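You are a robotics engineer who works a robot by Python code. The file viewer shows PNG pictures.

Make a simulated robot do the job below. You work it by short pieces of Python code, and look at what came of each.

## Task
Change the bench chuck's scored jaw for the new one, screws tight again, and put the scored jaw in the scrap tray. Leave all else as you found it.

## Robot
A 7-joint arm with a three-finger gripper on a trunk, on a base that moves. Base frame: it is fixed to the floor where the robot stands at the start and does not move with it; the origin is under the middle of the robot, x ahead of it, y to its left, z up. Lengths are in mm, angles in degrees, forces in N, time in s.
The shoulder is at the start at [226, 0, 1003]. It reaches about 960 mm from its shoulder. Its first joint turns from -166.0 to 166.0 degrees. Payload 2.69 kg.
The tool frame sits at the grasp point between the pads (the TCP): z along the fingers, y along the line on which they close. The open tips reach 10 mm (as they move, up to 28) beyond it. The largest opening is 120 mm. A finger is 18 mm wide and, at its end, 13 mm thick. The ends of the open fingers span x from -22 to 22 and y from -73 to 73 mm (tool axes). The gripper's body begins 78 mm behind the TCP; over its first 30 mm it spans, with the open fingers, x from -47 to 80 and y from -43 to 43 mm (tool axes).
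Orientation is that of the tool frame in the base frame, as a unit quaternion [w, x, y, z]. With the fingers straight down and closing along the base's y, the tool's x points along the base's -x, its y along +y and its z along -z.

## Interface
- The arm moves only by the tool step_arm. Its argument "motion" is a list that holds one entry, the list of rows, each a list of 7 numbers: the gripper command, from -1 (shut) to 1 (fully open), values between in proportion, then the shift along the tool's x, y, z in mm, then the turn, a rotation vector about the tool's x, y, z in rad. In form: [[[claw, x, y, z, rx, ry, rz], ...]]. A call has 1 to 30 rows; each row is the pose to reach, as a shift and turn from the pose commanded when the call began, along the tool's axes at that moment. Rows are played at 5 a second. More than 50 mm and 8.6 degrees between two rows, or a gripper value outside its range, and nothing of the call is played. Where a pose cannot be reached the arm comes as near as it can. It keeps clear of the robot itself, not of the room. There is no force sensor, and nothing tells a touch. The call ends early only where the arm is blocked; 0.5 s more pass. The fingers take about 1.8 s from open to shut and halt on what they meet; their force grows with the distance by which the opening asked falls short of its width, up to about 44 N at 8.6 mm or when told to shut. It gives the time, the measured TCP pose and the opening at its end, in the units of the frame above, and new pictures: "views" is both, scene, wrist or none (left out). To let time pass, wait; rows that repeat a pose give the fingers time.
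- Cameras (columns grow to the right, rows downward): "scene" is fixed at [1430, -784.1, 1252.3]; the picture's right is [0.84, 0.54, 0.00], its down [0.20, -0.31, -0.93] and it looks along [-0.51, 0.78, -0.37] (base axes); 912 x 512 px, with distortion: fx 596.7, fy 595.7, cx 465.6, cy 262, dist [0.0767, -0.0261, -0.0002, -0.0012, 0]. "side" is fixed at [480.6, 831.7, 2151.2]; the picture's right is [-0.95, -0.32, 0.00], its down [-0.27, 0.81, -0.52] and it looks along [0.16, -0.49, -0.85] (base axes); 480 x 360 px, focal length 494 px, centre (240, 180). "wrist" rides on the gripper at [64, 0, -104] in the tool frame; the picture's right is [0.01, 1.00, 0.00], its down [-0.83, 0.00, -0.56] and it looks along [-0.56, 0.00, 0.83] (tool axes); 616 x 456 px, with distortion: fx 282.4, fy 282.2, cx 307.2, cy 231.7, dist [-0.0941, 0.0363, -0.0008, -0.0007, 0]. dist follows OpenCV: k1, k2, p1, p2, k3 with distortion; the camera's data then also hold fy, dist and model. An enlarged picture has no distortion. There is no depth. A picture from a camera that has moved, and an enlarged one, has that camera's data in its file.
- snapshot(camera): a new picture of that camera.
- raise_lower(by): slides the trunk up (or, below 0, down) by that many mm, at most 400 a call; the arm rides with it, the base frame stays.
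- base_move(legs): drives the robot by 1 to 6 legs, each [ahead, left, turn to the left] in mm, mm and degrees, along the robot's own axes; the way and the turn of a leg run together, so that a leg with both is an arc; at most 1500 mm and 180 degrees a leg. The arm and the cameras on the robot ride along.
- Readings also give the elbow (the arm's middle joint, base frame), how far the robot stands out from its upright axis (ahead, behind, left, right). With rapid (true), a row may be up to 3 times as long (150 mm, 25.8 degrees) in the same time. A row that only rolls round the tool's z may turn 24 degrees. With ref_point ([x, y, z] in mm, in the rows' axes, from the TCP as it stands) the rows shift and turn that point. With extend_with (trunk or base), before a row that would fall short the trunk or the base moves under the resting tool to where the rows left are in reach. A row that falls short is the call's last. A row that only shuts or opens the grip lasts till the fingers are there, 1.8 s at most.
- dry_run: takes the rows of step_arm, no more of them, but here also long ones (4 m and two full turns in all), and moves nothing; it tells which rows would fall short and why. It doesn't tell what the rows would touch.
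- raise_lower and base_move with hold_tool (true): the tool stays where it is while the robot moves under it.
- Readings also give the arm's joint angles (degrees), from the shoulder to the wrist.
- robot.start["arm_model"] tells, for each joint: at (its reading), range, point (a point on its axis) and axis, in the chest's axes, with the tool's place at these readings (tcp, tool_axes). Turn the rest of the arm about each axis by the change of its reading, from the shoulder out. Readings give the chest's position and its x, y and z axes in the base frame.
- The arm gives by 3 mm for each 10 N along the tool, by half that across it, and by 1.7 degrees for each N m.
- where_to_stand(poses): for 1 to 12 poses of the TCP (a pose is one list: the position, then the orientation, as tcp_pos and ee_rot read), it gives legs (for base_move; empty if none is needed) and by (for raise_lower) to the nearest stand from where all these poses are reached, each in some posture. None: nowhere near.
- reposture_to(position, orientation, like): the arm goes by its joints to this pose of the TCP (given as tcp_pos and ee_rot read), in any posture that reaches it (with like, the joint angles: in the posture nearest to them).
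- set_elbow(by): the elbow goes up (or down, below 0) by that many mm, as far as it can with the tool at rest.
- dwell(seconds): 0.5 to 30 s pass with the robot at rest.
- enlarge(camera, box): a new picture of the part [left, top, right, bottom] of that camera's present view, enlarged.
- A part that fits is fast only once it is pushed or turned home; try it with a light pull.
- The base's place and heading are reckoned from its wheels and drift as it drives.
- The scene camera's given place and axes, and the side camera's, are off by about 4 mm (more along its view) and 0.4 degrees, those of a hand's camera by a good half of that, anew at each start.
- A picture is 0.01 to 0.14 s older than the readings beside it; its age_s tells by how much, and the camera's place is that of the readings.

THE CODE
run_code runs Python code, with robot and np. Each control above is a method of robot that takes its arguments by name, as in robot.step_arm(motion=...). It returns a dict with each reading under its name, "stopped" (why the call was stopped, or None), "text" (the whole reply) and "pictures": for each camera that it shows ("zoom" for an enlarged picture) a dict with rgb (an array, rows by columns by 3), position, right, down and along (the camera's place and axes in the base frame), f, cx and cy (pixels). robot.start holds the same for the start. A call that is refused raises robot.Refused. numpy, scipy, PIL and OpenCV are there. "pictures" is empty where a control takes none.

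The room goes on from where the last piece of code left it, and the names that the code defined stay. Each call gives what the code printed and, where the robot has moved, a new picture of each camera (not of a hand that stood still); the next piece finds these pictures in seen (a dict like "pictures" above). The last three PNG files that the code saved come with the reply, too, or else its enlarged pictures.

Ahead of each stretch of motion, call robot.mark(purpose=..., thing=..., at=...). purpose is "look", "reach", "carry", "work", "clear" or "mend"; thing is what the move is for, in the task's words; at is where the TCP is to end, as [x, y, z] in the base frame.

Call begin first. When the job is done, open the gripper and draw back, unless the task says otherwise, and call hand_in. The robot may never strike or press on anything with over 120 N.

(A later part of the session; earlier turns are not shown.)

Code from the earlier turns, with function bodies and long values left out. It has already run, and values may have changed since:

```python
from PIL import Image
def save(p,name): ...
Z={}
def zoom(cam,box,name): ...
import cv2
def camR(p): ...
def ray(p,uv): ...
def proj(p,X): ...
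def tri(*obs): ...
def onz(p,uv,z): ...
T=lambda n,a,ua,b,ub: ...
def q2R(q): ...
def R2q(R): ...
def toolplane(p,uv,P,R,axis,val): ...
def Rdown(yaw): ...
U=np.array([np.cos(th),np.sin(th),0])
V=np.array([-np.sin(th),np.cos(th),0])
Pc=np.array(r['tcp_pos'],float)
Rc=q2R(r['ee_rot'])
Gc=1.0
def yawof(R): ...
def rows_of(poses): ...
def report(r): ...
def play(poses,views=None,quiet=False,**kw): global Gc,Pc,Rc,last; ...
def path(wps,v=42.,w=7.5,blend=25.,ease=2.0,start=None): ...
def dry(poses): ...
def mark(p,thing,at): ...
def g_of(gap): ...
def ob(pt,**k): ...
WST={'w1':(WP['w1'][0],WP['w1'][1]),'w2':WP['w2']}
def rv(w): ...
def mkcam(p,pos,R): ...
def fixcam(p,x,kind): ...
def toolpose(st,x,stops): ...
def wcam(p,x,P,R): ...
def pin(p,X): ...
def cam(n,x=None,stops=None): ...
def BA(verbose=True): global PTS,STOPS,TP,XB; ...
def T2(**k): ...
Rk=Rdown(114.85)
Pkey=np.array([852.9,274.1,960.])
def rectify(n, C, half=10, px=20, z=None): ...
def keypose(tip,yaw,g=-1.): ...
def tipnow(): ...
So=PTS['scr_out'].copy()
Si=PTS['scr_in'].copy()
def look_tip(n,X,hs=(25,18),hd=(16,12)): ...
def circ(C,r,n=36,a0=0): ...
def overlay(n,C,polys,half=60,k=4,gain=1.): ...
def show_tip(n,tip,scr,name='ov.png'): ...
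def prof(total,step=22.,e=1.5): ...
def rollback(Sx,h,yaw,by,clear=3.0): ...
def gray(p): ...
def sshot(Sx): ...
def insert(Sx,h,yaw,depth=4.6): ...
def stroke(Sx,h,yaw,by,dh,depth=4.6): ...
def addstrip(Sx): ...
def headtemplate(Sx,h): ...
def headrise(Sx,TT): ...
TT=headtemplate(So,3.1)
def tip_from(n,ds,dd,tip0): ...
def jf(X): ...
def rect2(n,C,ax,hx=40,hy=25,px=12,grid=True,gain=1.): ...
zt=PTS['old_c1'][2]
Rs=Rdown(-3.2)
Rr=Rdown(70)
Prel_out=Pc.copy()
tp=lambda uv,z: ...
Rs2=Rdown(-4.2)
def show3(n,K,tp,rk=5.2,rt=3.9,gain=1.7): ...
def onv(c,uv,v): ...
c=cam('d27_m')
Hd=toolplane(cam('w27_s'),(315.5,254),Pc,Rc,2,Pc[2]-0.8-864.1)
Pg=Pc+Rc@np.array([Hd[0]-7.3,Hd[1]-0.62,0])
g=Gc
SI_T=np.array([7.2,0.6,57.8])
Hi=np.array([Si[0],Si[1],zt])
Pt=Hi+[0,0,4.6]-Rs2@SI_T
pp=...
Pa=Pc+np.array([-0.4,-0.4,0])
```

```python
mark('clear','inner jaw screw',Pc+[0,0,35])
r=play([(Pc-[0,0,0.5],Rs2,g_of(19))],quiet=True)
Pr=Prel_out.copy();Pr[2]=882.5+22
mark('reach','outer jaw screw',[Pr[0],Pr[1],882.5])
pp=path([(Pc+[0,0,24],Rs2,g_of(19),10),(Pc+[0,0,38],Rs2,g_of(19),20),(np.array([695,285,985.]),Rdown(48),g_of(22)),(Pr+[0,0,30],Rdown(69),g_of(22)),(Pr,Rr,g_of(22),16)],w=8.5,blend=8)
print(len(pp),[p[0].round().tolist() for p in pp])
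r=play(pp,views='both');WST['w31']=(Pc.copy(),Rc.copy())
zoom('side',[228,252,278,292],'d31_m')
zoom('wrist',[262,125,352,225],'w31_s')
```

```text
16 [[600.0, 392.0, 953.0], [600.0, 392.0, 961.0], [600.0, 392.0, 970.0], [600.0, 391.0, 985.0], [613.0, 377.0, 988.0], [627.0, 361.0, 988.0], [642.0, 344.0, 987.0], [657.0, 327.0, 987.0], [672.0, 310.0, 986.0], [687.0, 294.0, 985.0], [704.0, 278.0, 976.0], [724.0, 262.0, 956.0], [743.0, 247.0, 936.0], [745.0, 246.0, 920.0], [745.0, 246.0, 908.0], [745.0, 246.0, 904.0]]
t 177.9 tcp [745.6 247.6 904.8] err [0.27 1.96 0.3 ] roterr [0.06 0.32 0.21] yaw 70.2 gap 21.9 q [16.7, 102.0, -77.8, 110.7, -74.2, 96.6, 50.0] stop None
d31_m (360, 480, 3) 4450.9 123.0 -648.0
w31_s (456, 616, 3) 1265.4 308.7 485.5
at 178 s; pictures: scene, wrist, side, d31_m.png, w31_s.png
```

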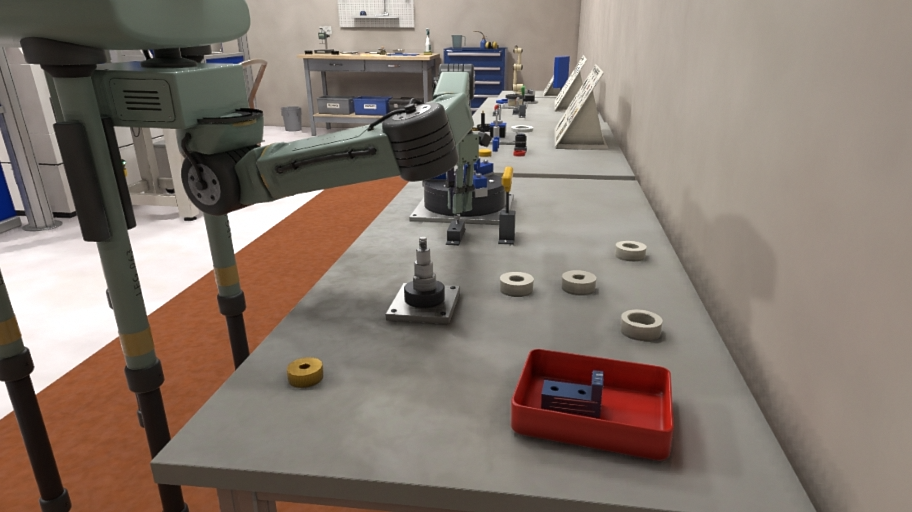

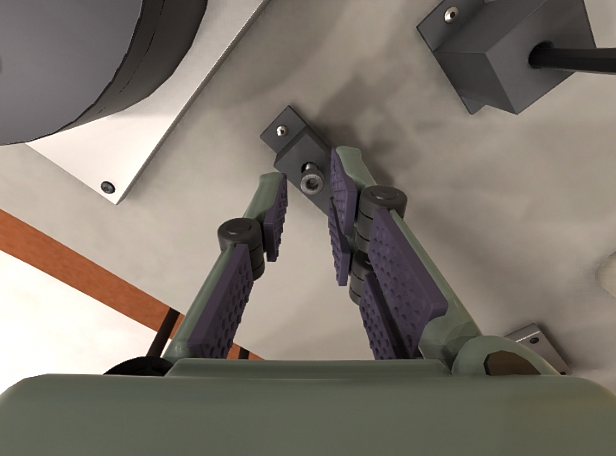

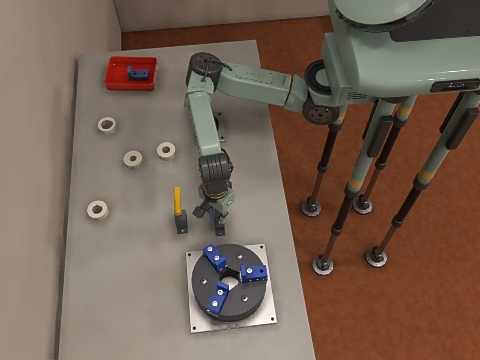

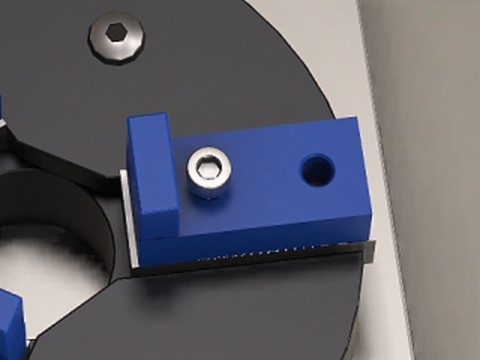

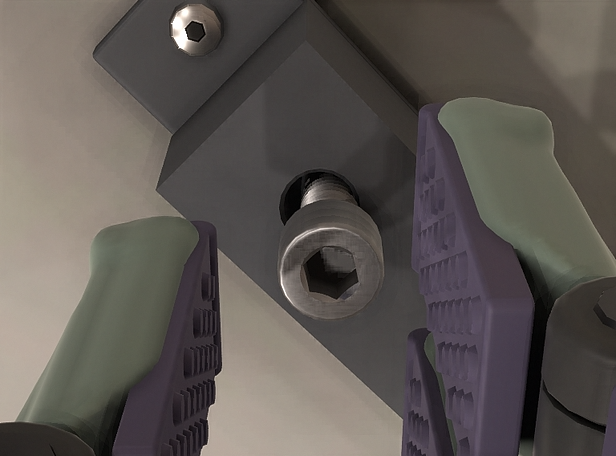

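```python
c=cam('w31_s')
Hd=toolplane(c,(330.5,273),Pc,Rc,2,Pc[2]-0.5-864.1);Hk=toolplane(c,(319,208),Pc,Rc,2,Pc[2]-0.5-845.6);print(Hd,Hk)
Hm=0.3*Hd+0.7*Hk
Pg=Pc+Rc@np.array([Hm[0]+0.9,Hm[1]-1.3,0]);Pg[2]=882.3
r=play(path([(Pg,Rr,g_of(20))],v=12,ease=1.5)+[(Pg,Rr,g_of(7))])
g=Gc;SO_T=np.array([-0.9,1.3,57.6]);Ho=np.array([So[0],So[1],zt])
if 10.5<r['finger_gap']<12.5:
    Pt=Ho+np.array([-0.2,-0.3,5.0])-Rs@SO_T
    mark('carry','outer jaw screw',[Pt[0],Pt[1],950.8])
    pp=path([(Pg+[0,0,28],Rr,g,11),(Pg+[0,0,70],Rr,g,25),(np.array([695,280,1000.]),Rdown(52),g),(Pt+[0,0,30],Rs,g),(Pt,Rs,g,14)],w=8.5,blend=14)
    print(len(pp),[(p[0]+p[1]@SO_T).round().tolist() for p in pp])
    r=play(pp,views='both');WST['w32']=(Pc.copy(),Rc.copy())
    look_tip(32,Ho+[0,0,12],hs=(28,22))
    zoom('wrist',[255,105,355,220],'w32_s')
    show3(32,Ho,Ho+[0,0,4]);Image.fromarray(Z['s32_t']['rgb']).save('s32_t.png');Image.fromarray(Z['w32_s']['rgb']).save('w32_s.png')
```

```text
[-3.1   2.65 39.9 ] [-2.02  1.26 58.4 ]
t 179.7 tcp [746.1 245.  881.4] err [ 0.91  0.85 -0.9 ] roterr [-0.04  0.25  0.05] yaw 70.0 gap 11.7 q [17.0, 100.6, -80.0, 112.1, -76.2, 95.0, 50.4] stop None
17 [[746.0, 243.0, 827.0], [746.0, 243.0, 836.0], [746.0, 243.0, 846.0], [746.0, 243.0, 863.0], [746.0, 243.0, 887.0], [729.0, 255.0, 911.0], [705.0, 272.0, 933.0], [685.0, 287.0, 943.0], [667.0, 302.0, 945.0], [650.0, 317.0, 947.0], [632.0, 332.0, 949.0], [614.0, 347.0, 951.0], [596.0, 362.0, 953.0], [581.0, 375.0, 951.0], [578.0, 377.0, 938.0], [578.0, 377.0, 928.0], [578.0, 377.0, 925.0]]
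t 183.4 tcp [578.3 379.4 980.3] err [-0.79  1.02 -2.02] roterr [ 0.    0.11 -0.12] yaw 356.7 gap 11.7 q [-16.9, 114.5, -84.3, 85.2, -65.8, 97.1, 132.1] stop None
s32_t (514, 912, 3) 6991.3 883.1 1403.3
d32_t (360, 480, 3) 7418.2 -90.0 -1155.0
w32_s (456, 616, 3) 1094.1 316.5 501.0
at 183 s; pictures: scene, wrist, side, ov.png, s32_t.png, w32_s.png
```

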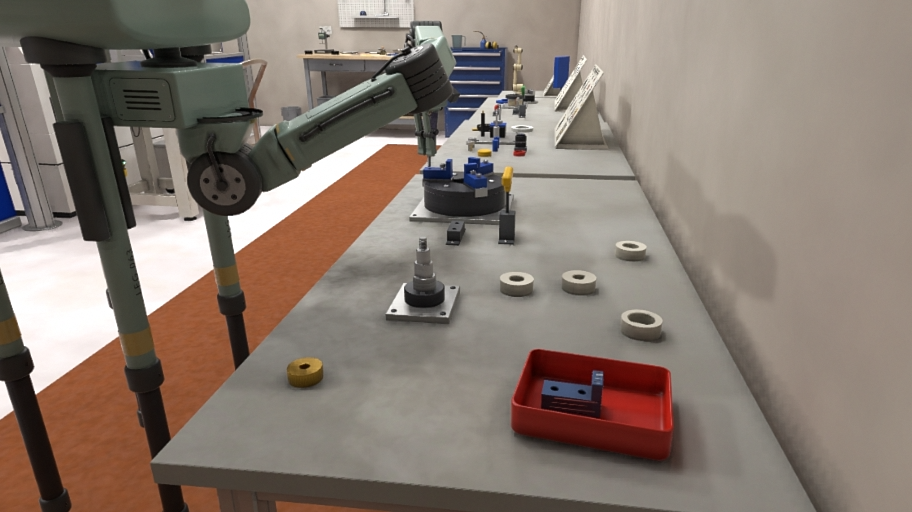

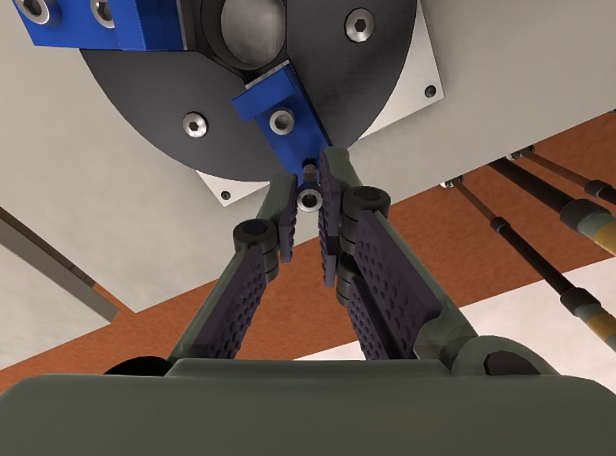

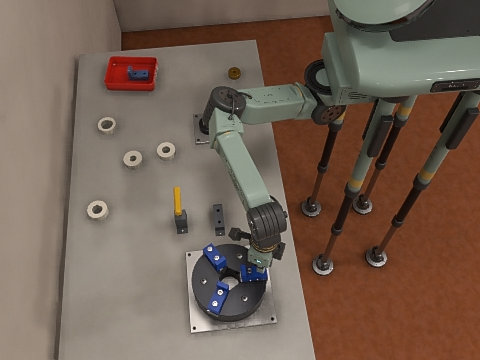

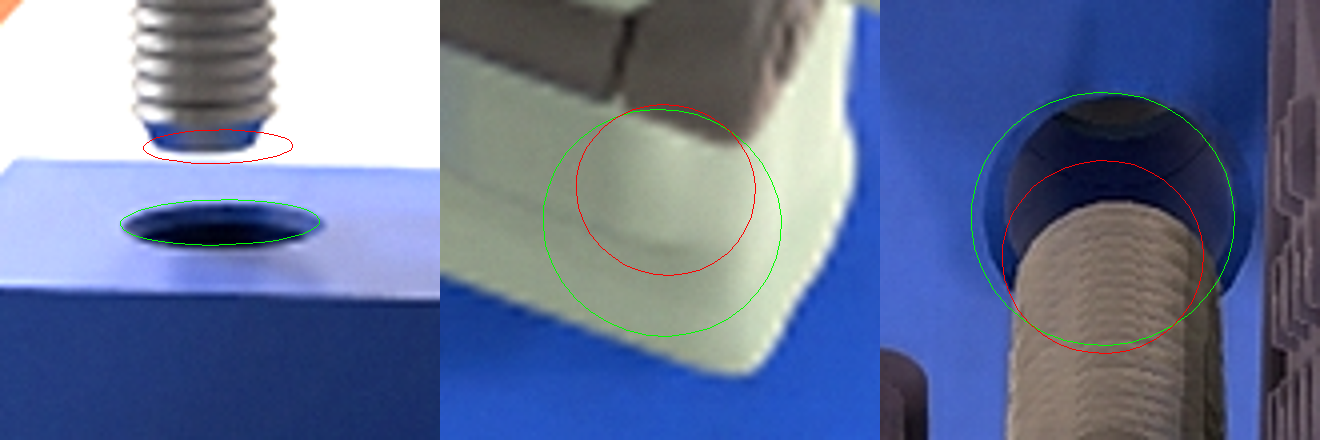

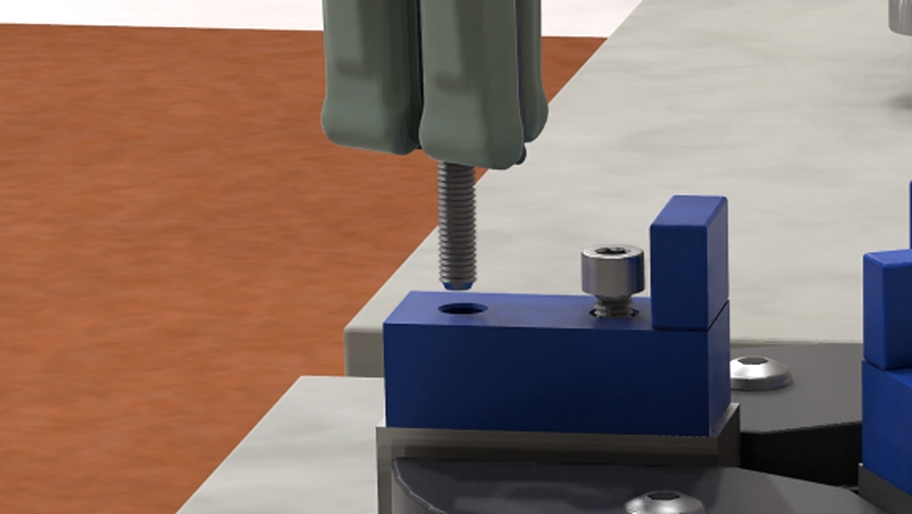

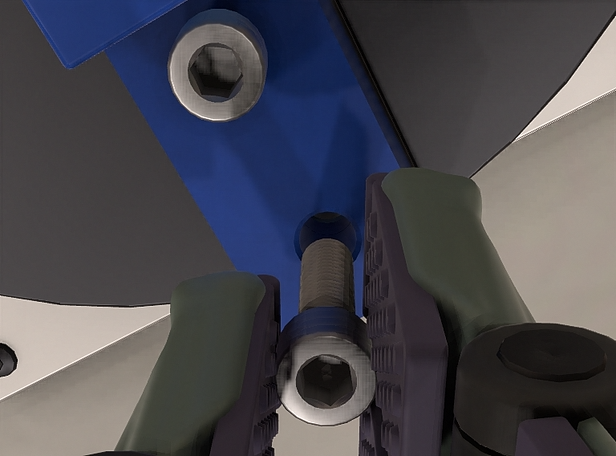

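```python
Pa=Pc+Rc@np.array([0.95,0.05,0])
r=play([(Pa-[0,0,1.8],Rs,g)]+path([(Pa-[0,0,31.5],Rs,g)],v=6,ease=1.5,start=(Pa-[0,0,1.8],Rs,g)))
if abs(r['tcp_pos'][2]-Pc[2]+0.8)<2.5:
    mark('clear','outer jaw screw',Pc+[0,0,35])
    r=play([(Pc,Rs,g_of(22))],views='wrist');WST['w33']=(Pc.copy(),Rc.copy())
    zoom('wrist',[250,110,350,230],'w33_s')
    im=np.hstack([rect2('w33_s',X+[0,0,5],np.array([1.,0,0]),10,10,22,grid=False,gain=1.8) for X in (So,Si)]);Image.fromarray(im).save('rect.png')
```

```text
t 185.3 tcp [579.4 378.9 948.8] err [-0.63  0.63 -2.02] roterr [ 0.    0.11 -0.12] yaw 356.7 gap 11.7 q [-16.1, 112.5, -86.1, 88.1, -67.5, 94.3, 133.1] stop None
t 186.1 tcp [579.5 378.8 948.7] err [-0.53  0.53 -2.12] roterr [ 0.    0.11 -0.12] yaw 356.7 gap 21.3 q [-16.1, 112.5, -86.1, 88.1, -67.5, 94.3, 133.1] stop None
w33_s (456, 616, 3) 1051.4 335.1 462.0
at 186 s; pictures: scene, wrist, side, w33_s.png, rect.png
```

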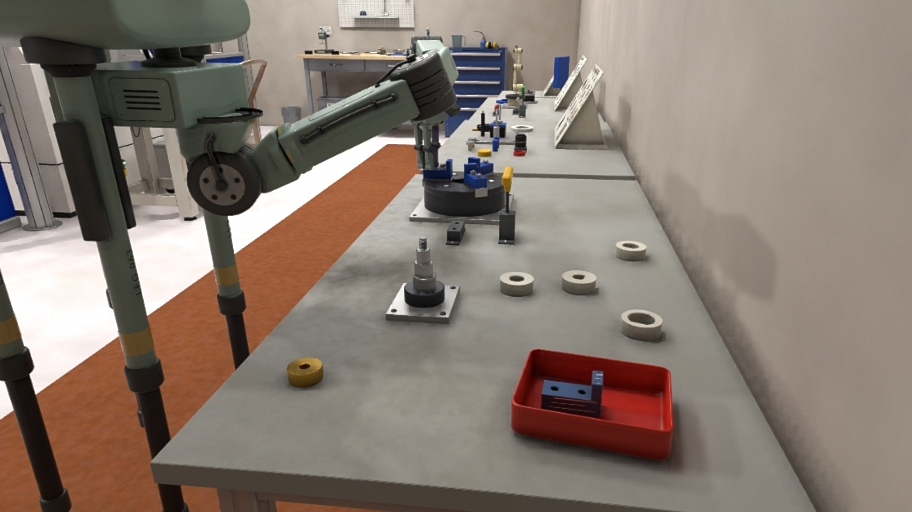

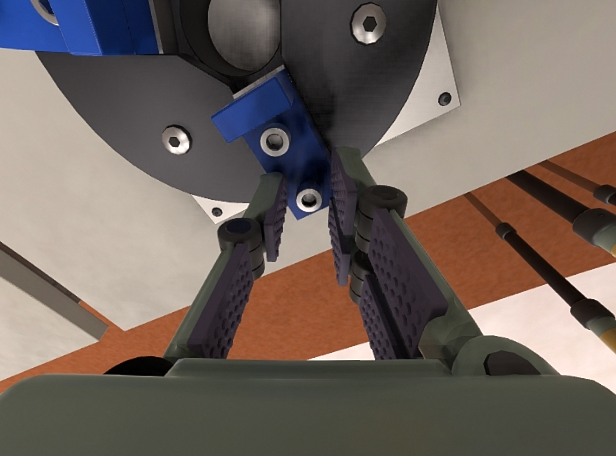

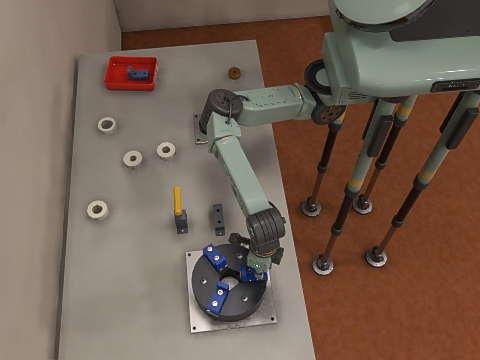

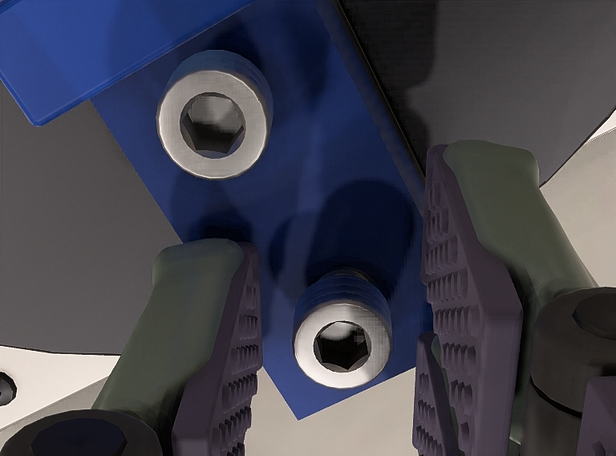

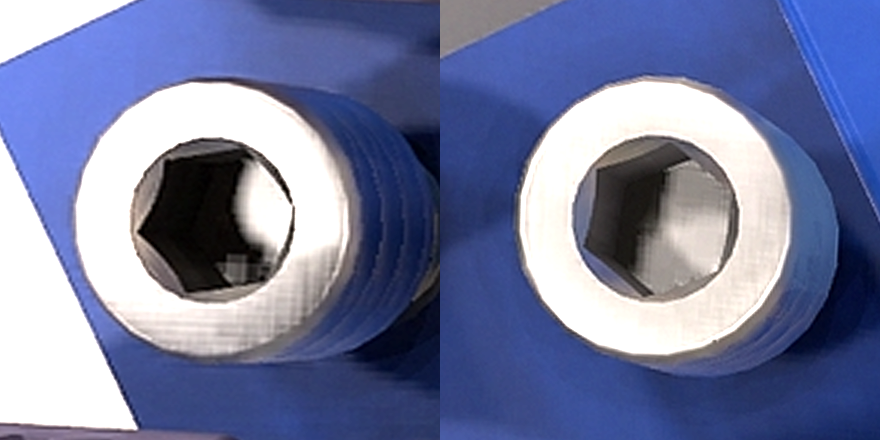

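```python
zoom('side',[160,180,200,240],'d33_key');zoom('scene',[490,160,530,250],'s33_key')
for a,b,box in [('d_key','d33_key',(190,35,255,130)),('d_key','d33_key',(195,150,255,222)),('s_key2','s33_key',(408,30,485,185))]:
    x0,y0,x1,y1=box;A=np.asarray(Z[a]['rgb']).astype(np.float32);B=np.asarray(Z[b]['rgb']).astype(np.float32)
    yl=lambda I:(I[...,0]-I[...,2])
    m=cv2.matchTemplate(yl(B)[y0-10:y1+10,x0-10:x1+10],yl(A)[y0:y1,x0:x1],cv2.TM_CCOEFF_NORMED);print(a,np.array(cv2.minMaxLoc(m)[3])-10,m.max())
Image.fromarray(np.hstack([Z['d_key']['rgb'][:,150:330],Z['d33_key']['rgb'][:,150:330],Z['s_key2']['rgb'][:360,360:540],Z['s33_key']['rgb'][:360,360:540]])).save('cmp.png')
```

```text
d33_key (360, 480, 3) 2967.3 600.0 0.0
s33_key (514, 912, 3) 3410.4 202.2 582.4
d_key [ 3 -5] 0.99913937
d_key [ 3 -7] 0.9979819
s_key2 [-4  0] 0.9798734
at 186 s; pictures: d33_key.png, s33_key.png, cmp.png
```

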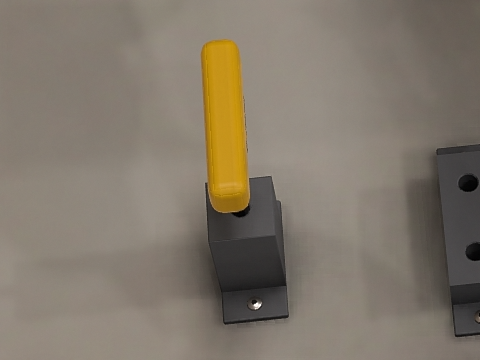

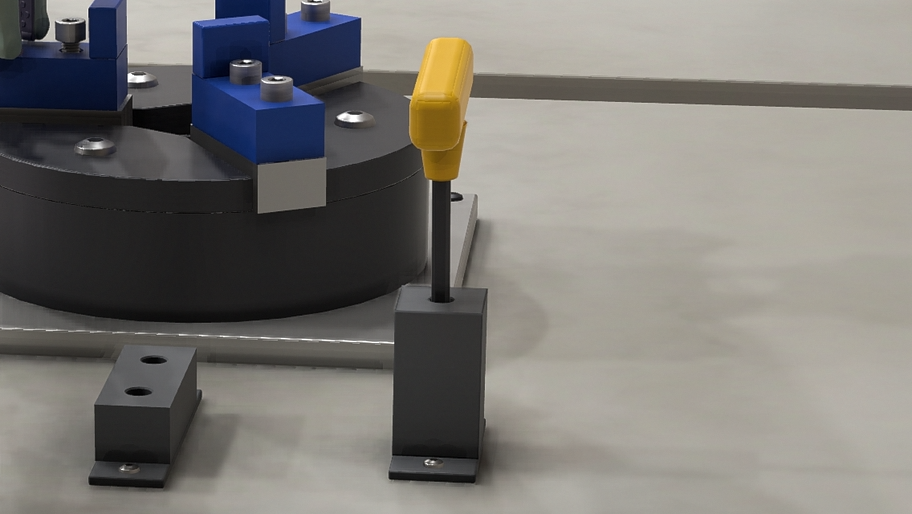

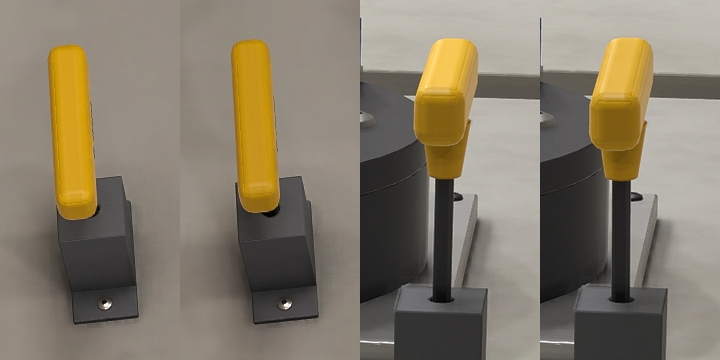

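```python
a=cam('d33_key')
dd=[onz(a,np.array(u0)+du,964)-onz(a,u0,964) for u0,du in [((220,70),(3,-5)),((226,190),(3,-7))]];dm=np.mean(dd,0);print(dd,dm@U,dm@V)
lean=dm/(960-851.)
zax=np.array([-lean[0],-lean[1],-1]);zax/=np.linalg.norm(zax)
xax=Rk[:,0]-zax*(Rk[:,0]@zax);xax/=np.linalg.norm(xax);Rkl=np.array([xax,np.cross(zax,xax),zax]).T
Pk0=Pkey-1.0*Rk[:,0];Pkl=Pk0+dm;print(Pkl,np.degrees(np.arccos(-zax[2])))
mark('reach','hex key',Pkl)
pp=path([(Pc+[0,0,34],Rs,g_of(22),18),(np.array([640,350,1015.]),Rdown(30),g_of(30)),(np.array([800,288,1025.]),Rdown(105),g_of(44)),(Pkl-zax*52,Rkl,g_of(46)),(Pkl,Rkl,g_of(38),18)],w=8.5,blend=16)
print(len(pp),[p[0].round().tolist() for p in pp])
r=play(pp+[(Pkl,Rkl,-1.)],views='wrist');WST['w34']=(Pc.copy(),Rc.copy())
zoom('wrist',[270,105,350,305],'w34_h')
Image.fromarray(np.hstack([Z['w7_h']['rgb'][:,200:420],Z['w34_h']['rgb'][:,200:420]])).save('h.png')
```

```text
[array([-0.33, -2.89,  0.  ]), array([ 0.03, -3.71, -0.  ])] -1.5033230947950105 -2.942540135501708
[853.17 269.89 960.  ] 1.7363812684352389
21 [[580.0, 378.0, 955.0], [580.0, 378.0, 968.0], [585.0, 376.0, 985.0], [598.0, 370.0, 994.0], [613.0, 363.0, 1001.0], [628.0, 356.0, 1009.0], [644.0, 349.0, 1014.0], [661.0, 342.0, 1016.0], [679.0, 335.0, 1017.0], [697.0, 328.0, 1019.0], [714.0, 321.0, 1020.0], [732.0, 314.0, 1021.0], [750.0, 307.0, 1022.0], [768.0, 301.0, 1023.0], [785.0, 294.0, 1024.0], [807.0, 285.0, 1023.0], [844.0, 272.0, 1013.0], [853.0, 269.0, 995.0], [853.0, 269.0, 978.0], [853.0, 270.0, 964.0], [853.0, 270.0, 960.0]]
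t 191.8 tcp [853.  270.1 959.2] err [-0.17  0.21 -0.8 ] roterr [0.17 0.08 0.05] yaw 114.9 gap 17.4 q [17.8, 105.4, -76.4, 92.0, -74.1, 100.7, -13.1] stop None
w34_h (456, 616, 3) 633.0 301.4 289.6
at 192 s; pictures: scene, wrist, side, w34_h.png, h.png
```

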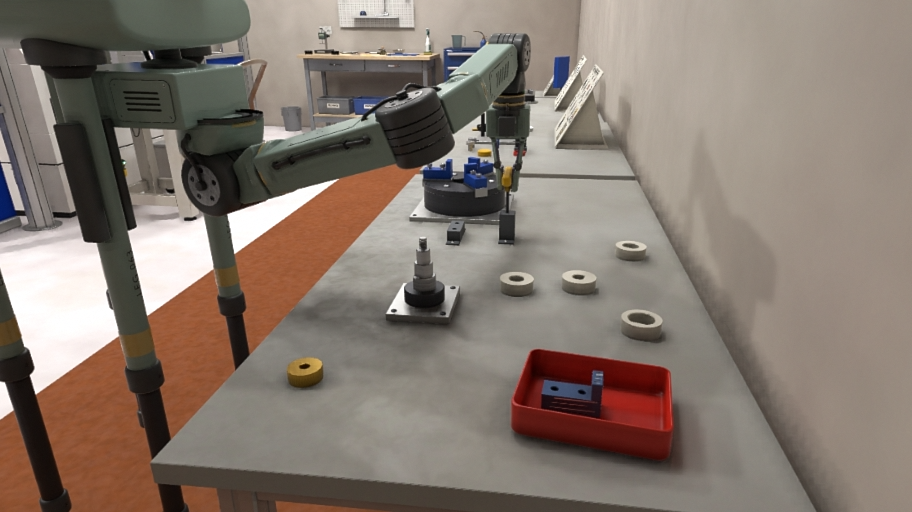

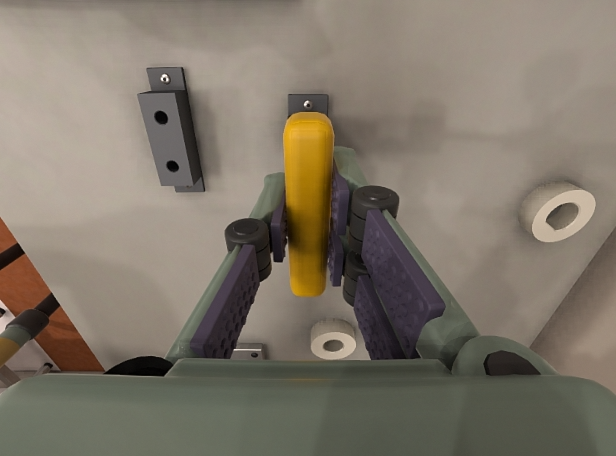

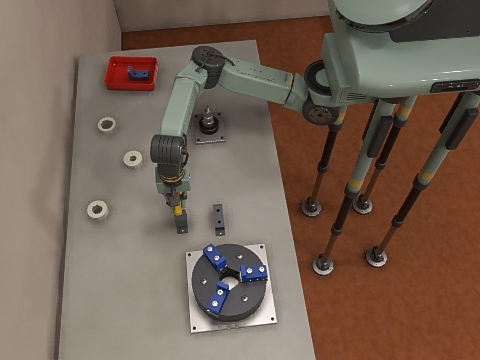

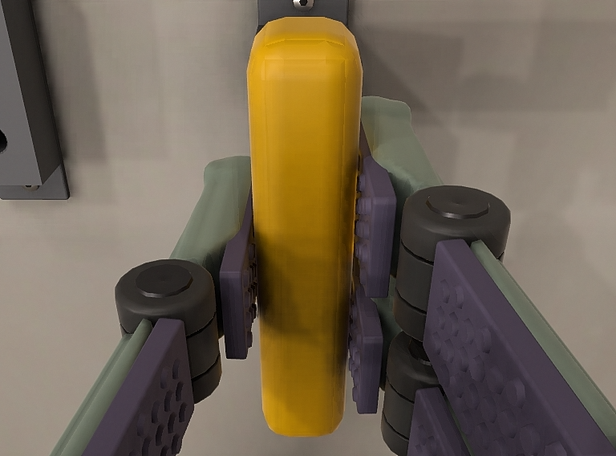

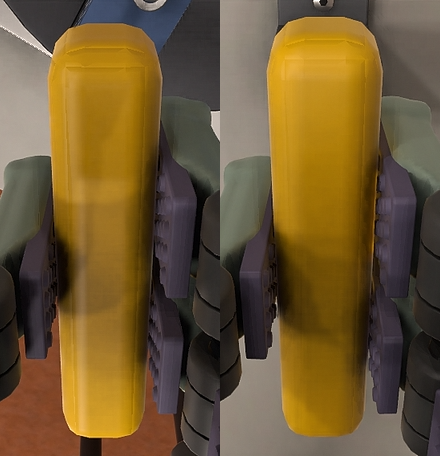

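```python
KT=np.array([-0.2,-0.25,136.3]);CO=np.array([0.,0.3,0]);yaw=278.5;h=5.0
tg=keypose(So+CO+[0,0,h+4],yaw)
mark('carry','hex key',tg[0])
pp=path([(Pk0+[0,0,12],Rk,-1,10),(Pk0+[0,0,75],Rk,-1,25),(Pk0+[-25,10,140],Rdown(135),-1,35),keypose(So+[0,0,36],272),tg+(14,)],w=8.5,blend=22)
print(len(pp),[(p[0]+p[1]@KT).round().tolist() for p in pp])
r=play(pp)
look_tip(35,So+[0,0,h])
show_tip(35,tipnow()-CO,So+[0,0,h])
```

```text
26 [[853.0, 274.0, 826.0], [853.0, 273.0, 833.0], [853.0, 273.0, 855.0], [853.0, 273.0, 880.0], [850.0, 274.0, 905.0], [840.0, 278.0, 933.0], [827.0, 283.0, 957.0], [814.0, 288.0, 963.0], [799.0, 294.0, 964.0], [784.0, 300.0, 964.0], [768.0, 306.0, 964.0], [753.0, 311.0, 964.0], [737.0, 317.0, 964.0], [722.0, 323.0, 964.0], [706.0, 329.0, 964.0], [691.0, 335.0, 964.0], [675.0, 341.0, 964.0], [660.0, 347.0, 963.0], [644.0, 352.0, 963.0], [629.0, 358.0, 963.0], [613.0, 364.0, 963.0], [598.0, 370.0, 963.0], [584.0, 375.0, 962.0], [578.0, 378.0, 950.0], [578.0, 378.0, 940.0], [578.0, 378.0, 936.0]]
t 197.4 tcp [ 578.4  379.  1072.5] err [ 0.3   1.51 -0.2 ] roterr [0.07 0.09 0.26] yaw 278.8 gap 17.4 q [-22.5, 112.5, -70.3, 74.3, -71.9, 113.7, -150.1] stop None
s35_t (514, 912, 3) 8541.3 977.8 1672.7
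d35_t (360, 480, 3) 7418.2 -90.0 -1155.0
at 197 s; pictures: scene, wrist, side, s35_t.png, d35_t.png, ov.png
```

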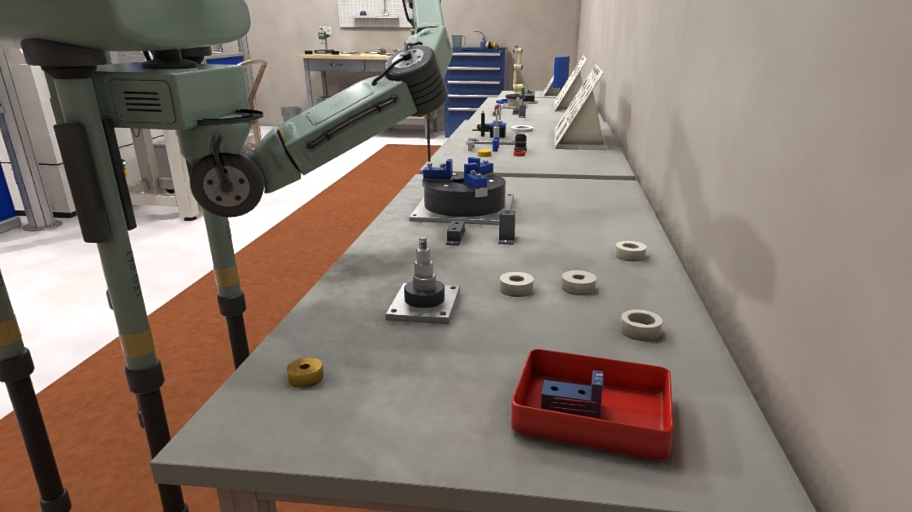

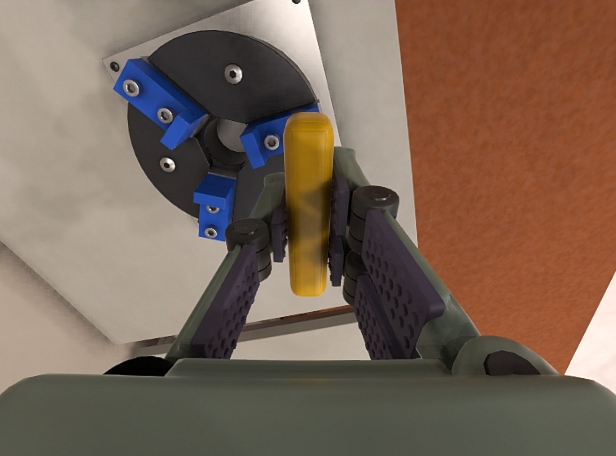

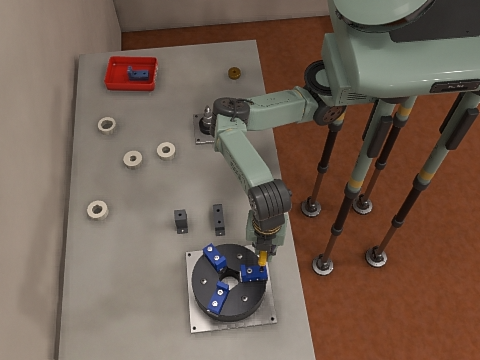

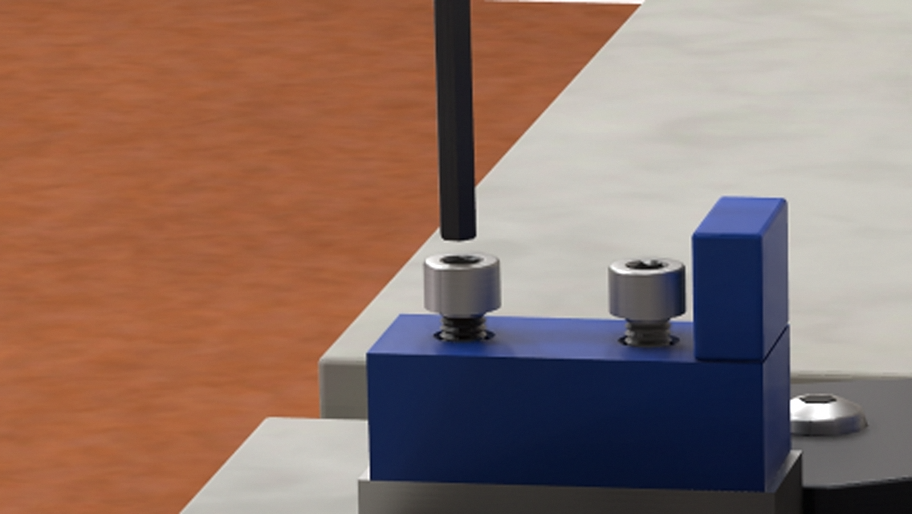

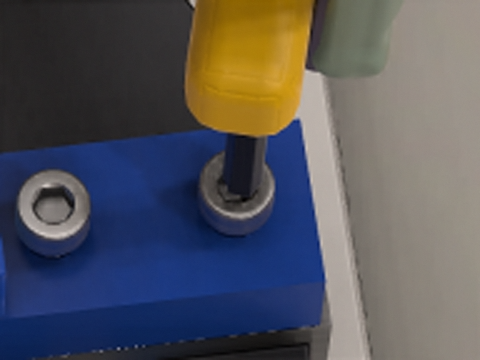

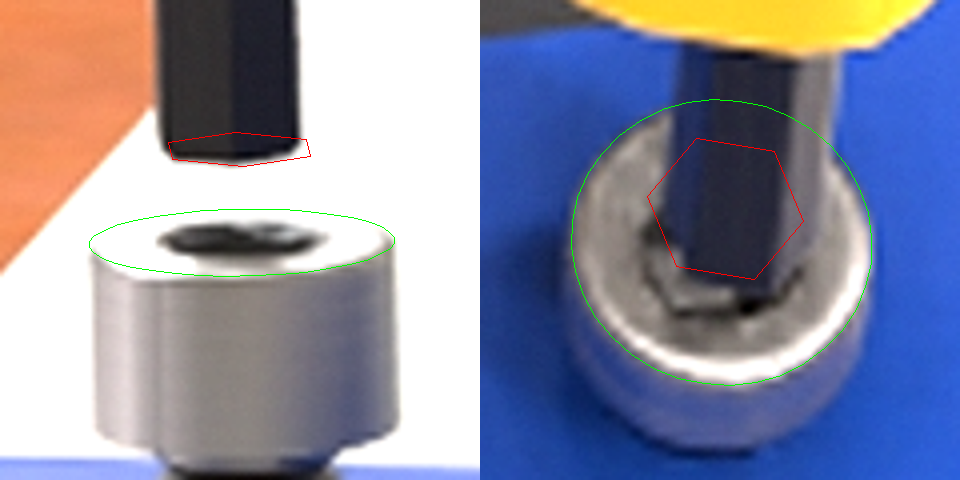

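```python
t0=tipnow()-CO;t1,e=tip_from(35,(-9,-2),(20,11),t0);print(t1-t0,e)
CO=CO-0.9*np.r_[(t1-t0)[:2],0];print(CO)
mark('work','outer jaw screw',keypose(So+CO+[0,0,-4.6],yaw)[0])
strip=[];addstrip(So)
if insert(So,h,yaw,5.6):
    r=play([keypose(So+CO+[0,0,h-5.6-1.04*s],yaw-303*s) for s in prof(303,20,2)]);yaw-=303
    addstrip(So)
    look_tip(36,So+[0,0,h]);Image.open('strip.png').save('strip.png')
```

```text
[-0.85  0.28 -0.04] [0.14 0.14]
[0.76 0.05 0.  ]
 insert err [0.24 0.76 0.2 ]
t 202.2 tcp [ 579.2  377.9 1062.4] err [0.04 0.73 0.34] roterr [ 0.31 -0.19  0.13] yaw 335.6 gap 17.4 q [-19.0, 121.9, -82.7, 76.1, -60.2, 103.2, 149.1] stop None
s36_t (514, 912, 3) 8541.3 977.8 1672.7
d36_t (360, 480, 3) 7418.2 -90.0 -1155.0
at 202 s; pictures: scene, wrist, side, s36_t.png, d36_t.png, strip.png
```

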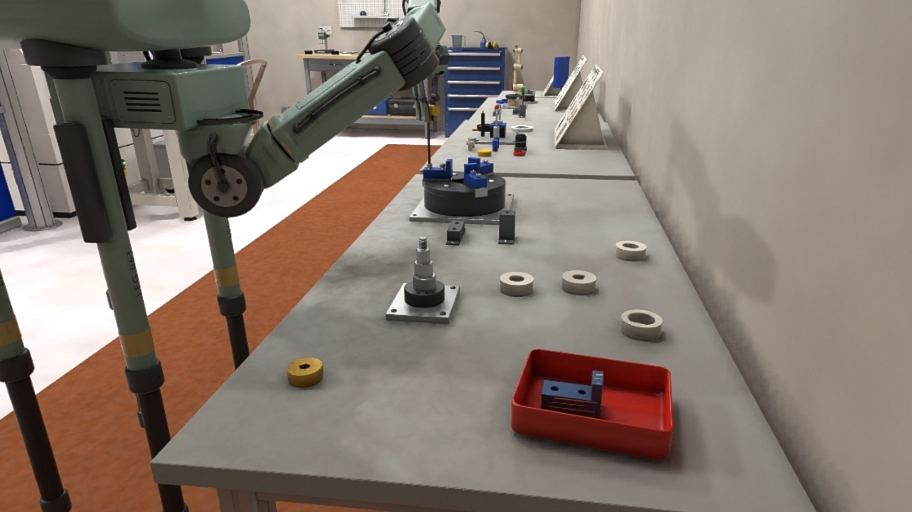

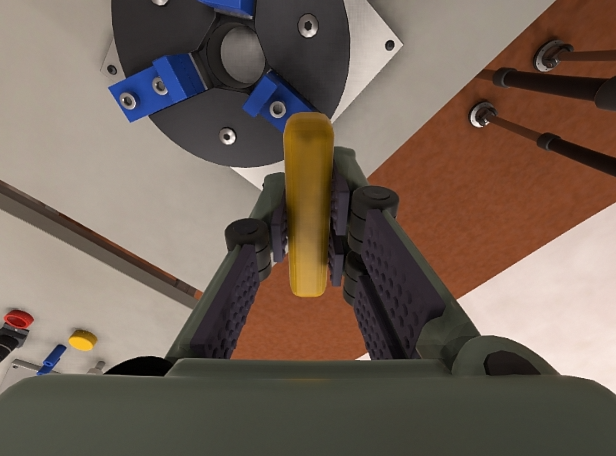

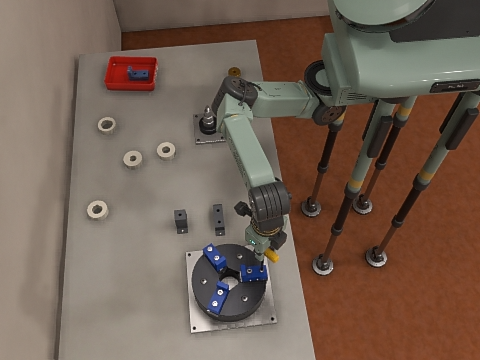

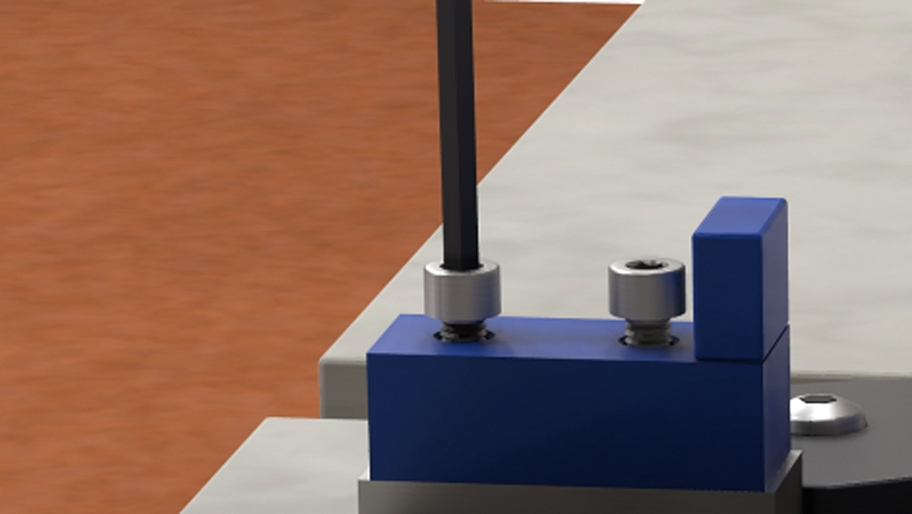

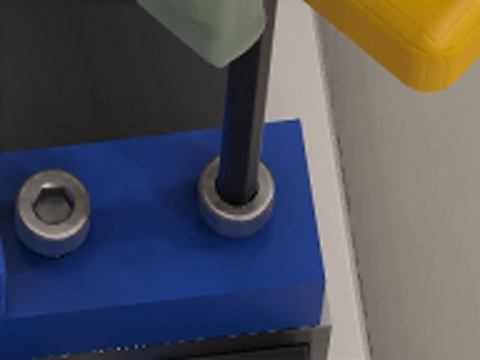

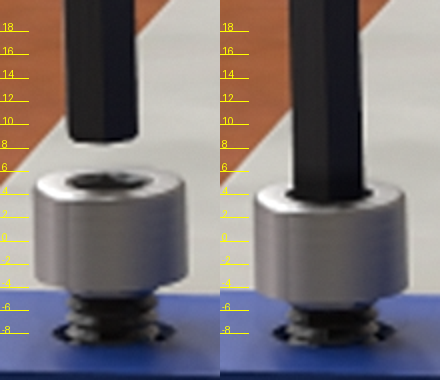

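```python
h=3.97
r=play(rollback(So,h,yaw,303));yaw+=303
print(headrise(So,TT))
look_tip(37,So+[0,0,h])
show_tip(37,So+[0,0,h+3],So+[0,0,h])
```

```text
t 206.1 tcp [ 578.3  378.3 1069.6] err [-0.56  1.06 -1.07] roterr [-0.01  0.16  0.1 ] yaw 278.6 gap 17.4 q [-22.6, 111.5, -69.2, 74.6, -72.9, 114.5, -149.7] stop None
(np.float64(4.001426086918166), np.float64(-0.044341651981785746), 0.9791679978370667)
s37_t (514, 912, 3) 8522.1 976.7 1655.0
d37_t (360, 480, 3) 7418.2 -90.0 -1155.0
at 206 s; pictures: scene, wrist, side, s37_t.png, d37_t.png, ov.png
```

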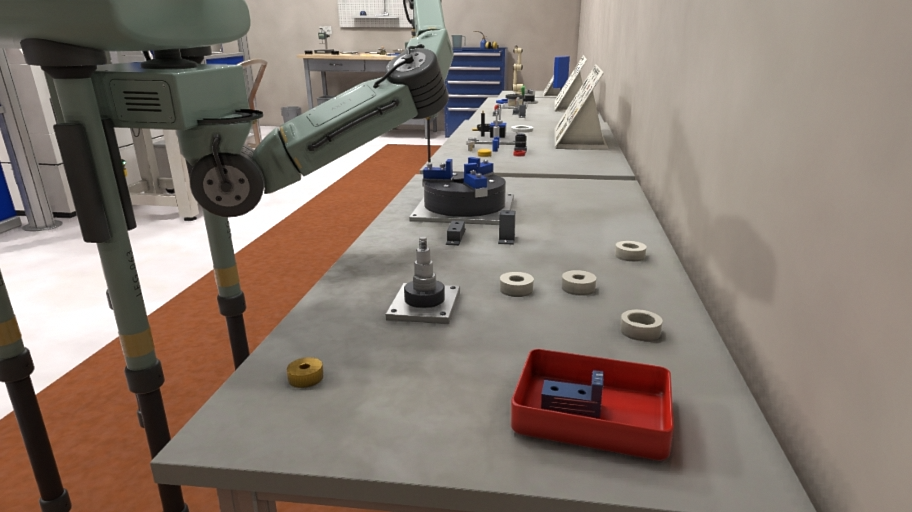

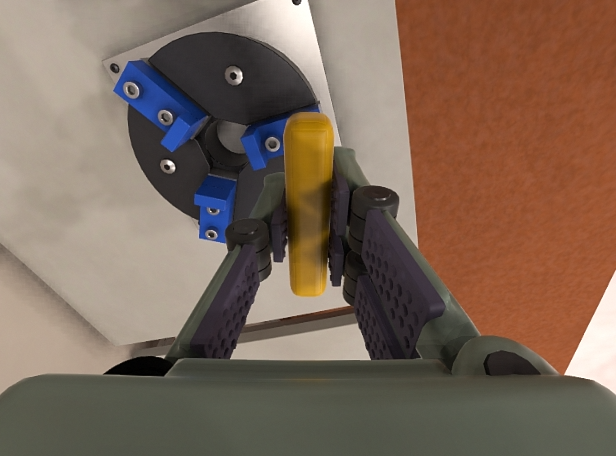

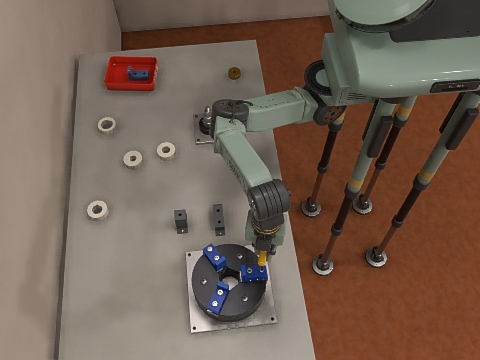

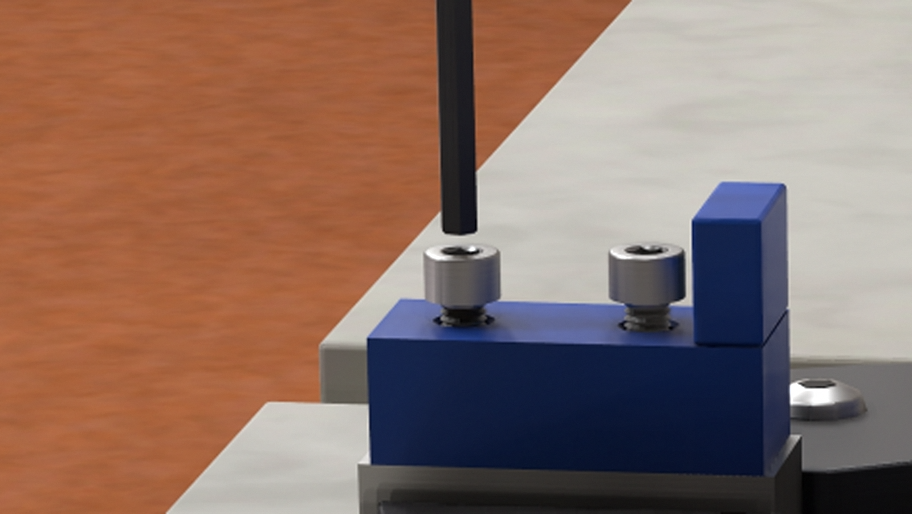

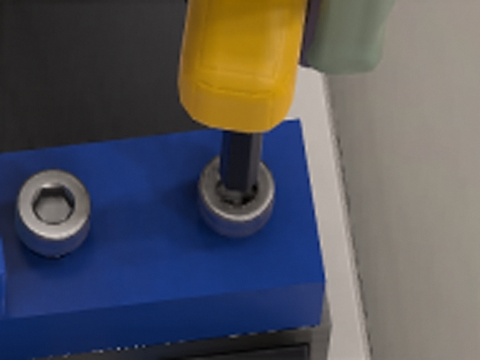

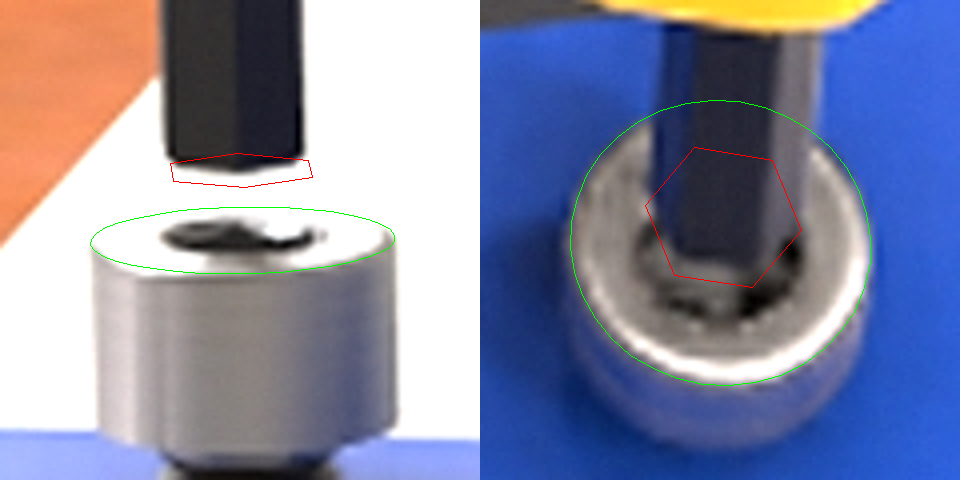

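```python
h=4.0;CO=np.array([0.8,0.35,0]);strip=[];addstrip(So)
for i in range(3):
    if not insert(So,h,yaw,4.9): break
    r=stroke(So,h,yaw,-303,-1.04,4.9);yaw-=303;h-=1.04
    if r['stopped']: break
    r=play(rollback(So,h,yaw,303,2.6),quiet=True);yaw+=303
    addstrip(So);m=headrise(So,TT);print('expected',h,'measured',m)
    if abs(m[0]-h)>0.35 or abs(m[1])>0.4: break
print(h,yaw)
```

```text
insert err [ 0.5  -0.44 -1.7 ]
t 210.4 tcp [ 578.9  378.6 1060.9] err [-0.29  1.13 -0.86] roterr [0.02 0.11 0.13] yaw 335.6 gap 17.4 q [-19.2, 121.4, -82.4, 75.8, -60.6, 103.7, 149.2] stop None
expected 2.96 measured (np.float64(2.9468062762271865), np.float64(-0.046195774513765823), 0.983001708984375)
 insert err [-0.5   1.06 -0.56]
t 218.3 tcp [ 579.1  379.8 1059.6] err [-0.09  2.33 -1.12] roterr [ 0.   0.  -0.1] yaw 335.4 gap 17.4 q [-19.4, 120.2, -81.2, 75.9, -61.9, 104.5, 149.9] stop None
expected 1.92 measured (np.float64(1.906921426112776), np.float64(-0.013604918700141196), 0.9795148372650146)
 insert err [ 0.3   0.86 -1.42]
t 226.5 tcp [ 579.7  378.4 1058.2] err [ 0.51  0.93 -1.48] roterr [-0.34  0.07 -0.21] yaw 335.3 gap 17.4 q [-19.0, 122.1, -83.9, 76.1, -59.4, 102.5, 148.9] stop None
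expected 0.8799999999999999 measured (np.float64(0.8586987574578899), np.float64(-0.03719516900719463), 0.984406054019928)
0.8799999999999999 278.5
at 230 s; pictures: scene, wrist, side, strip.png
```

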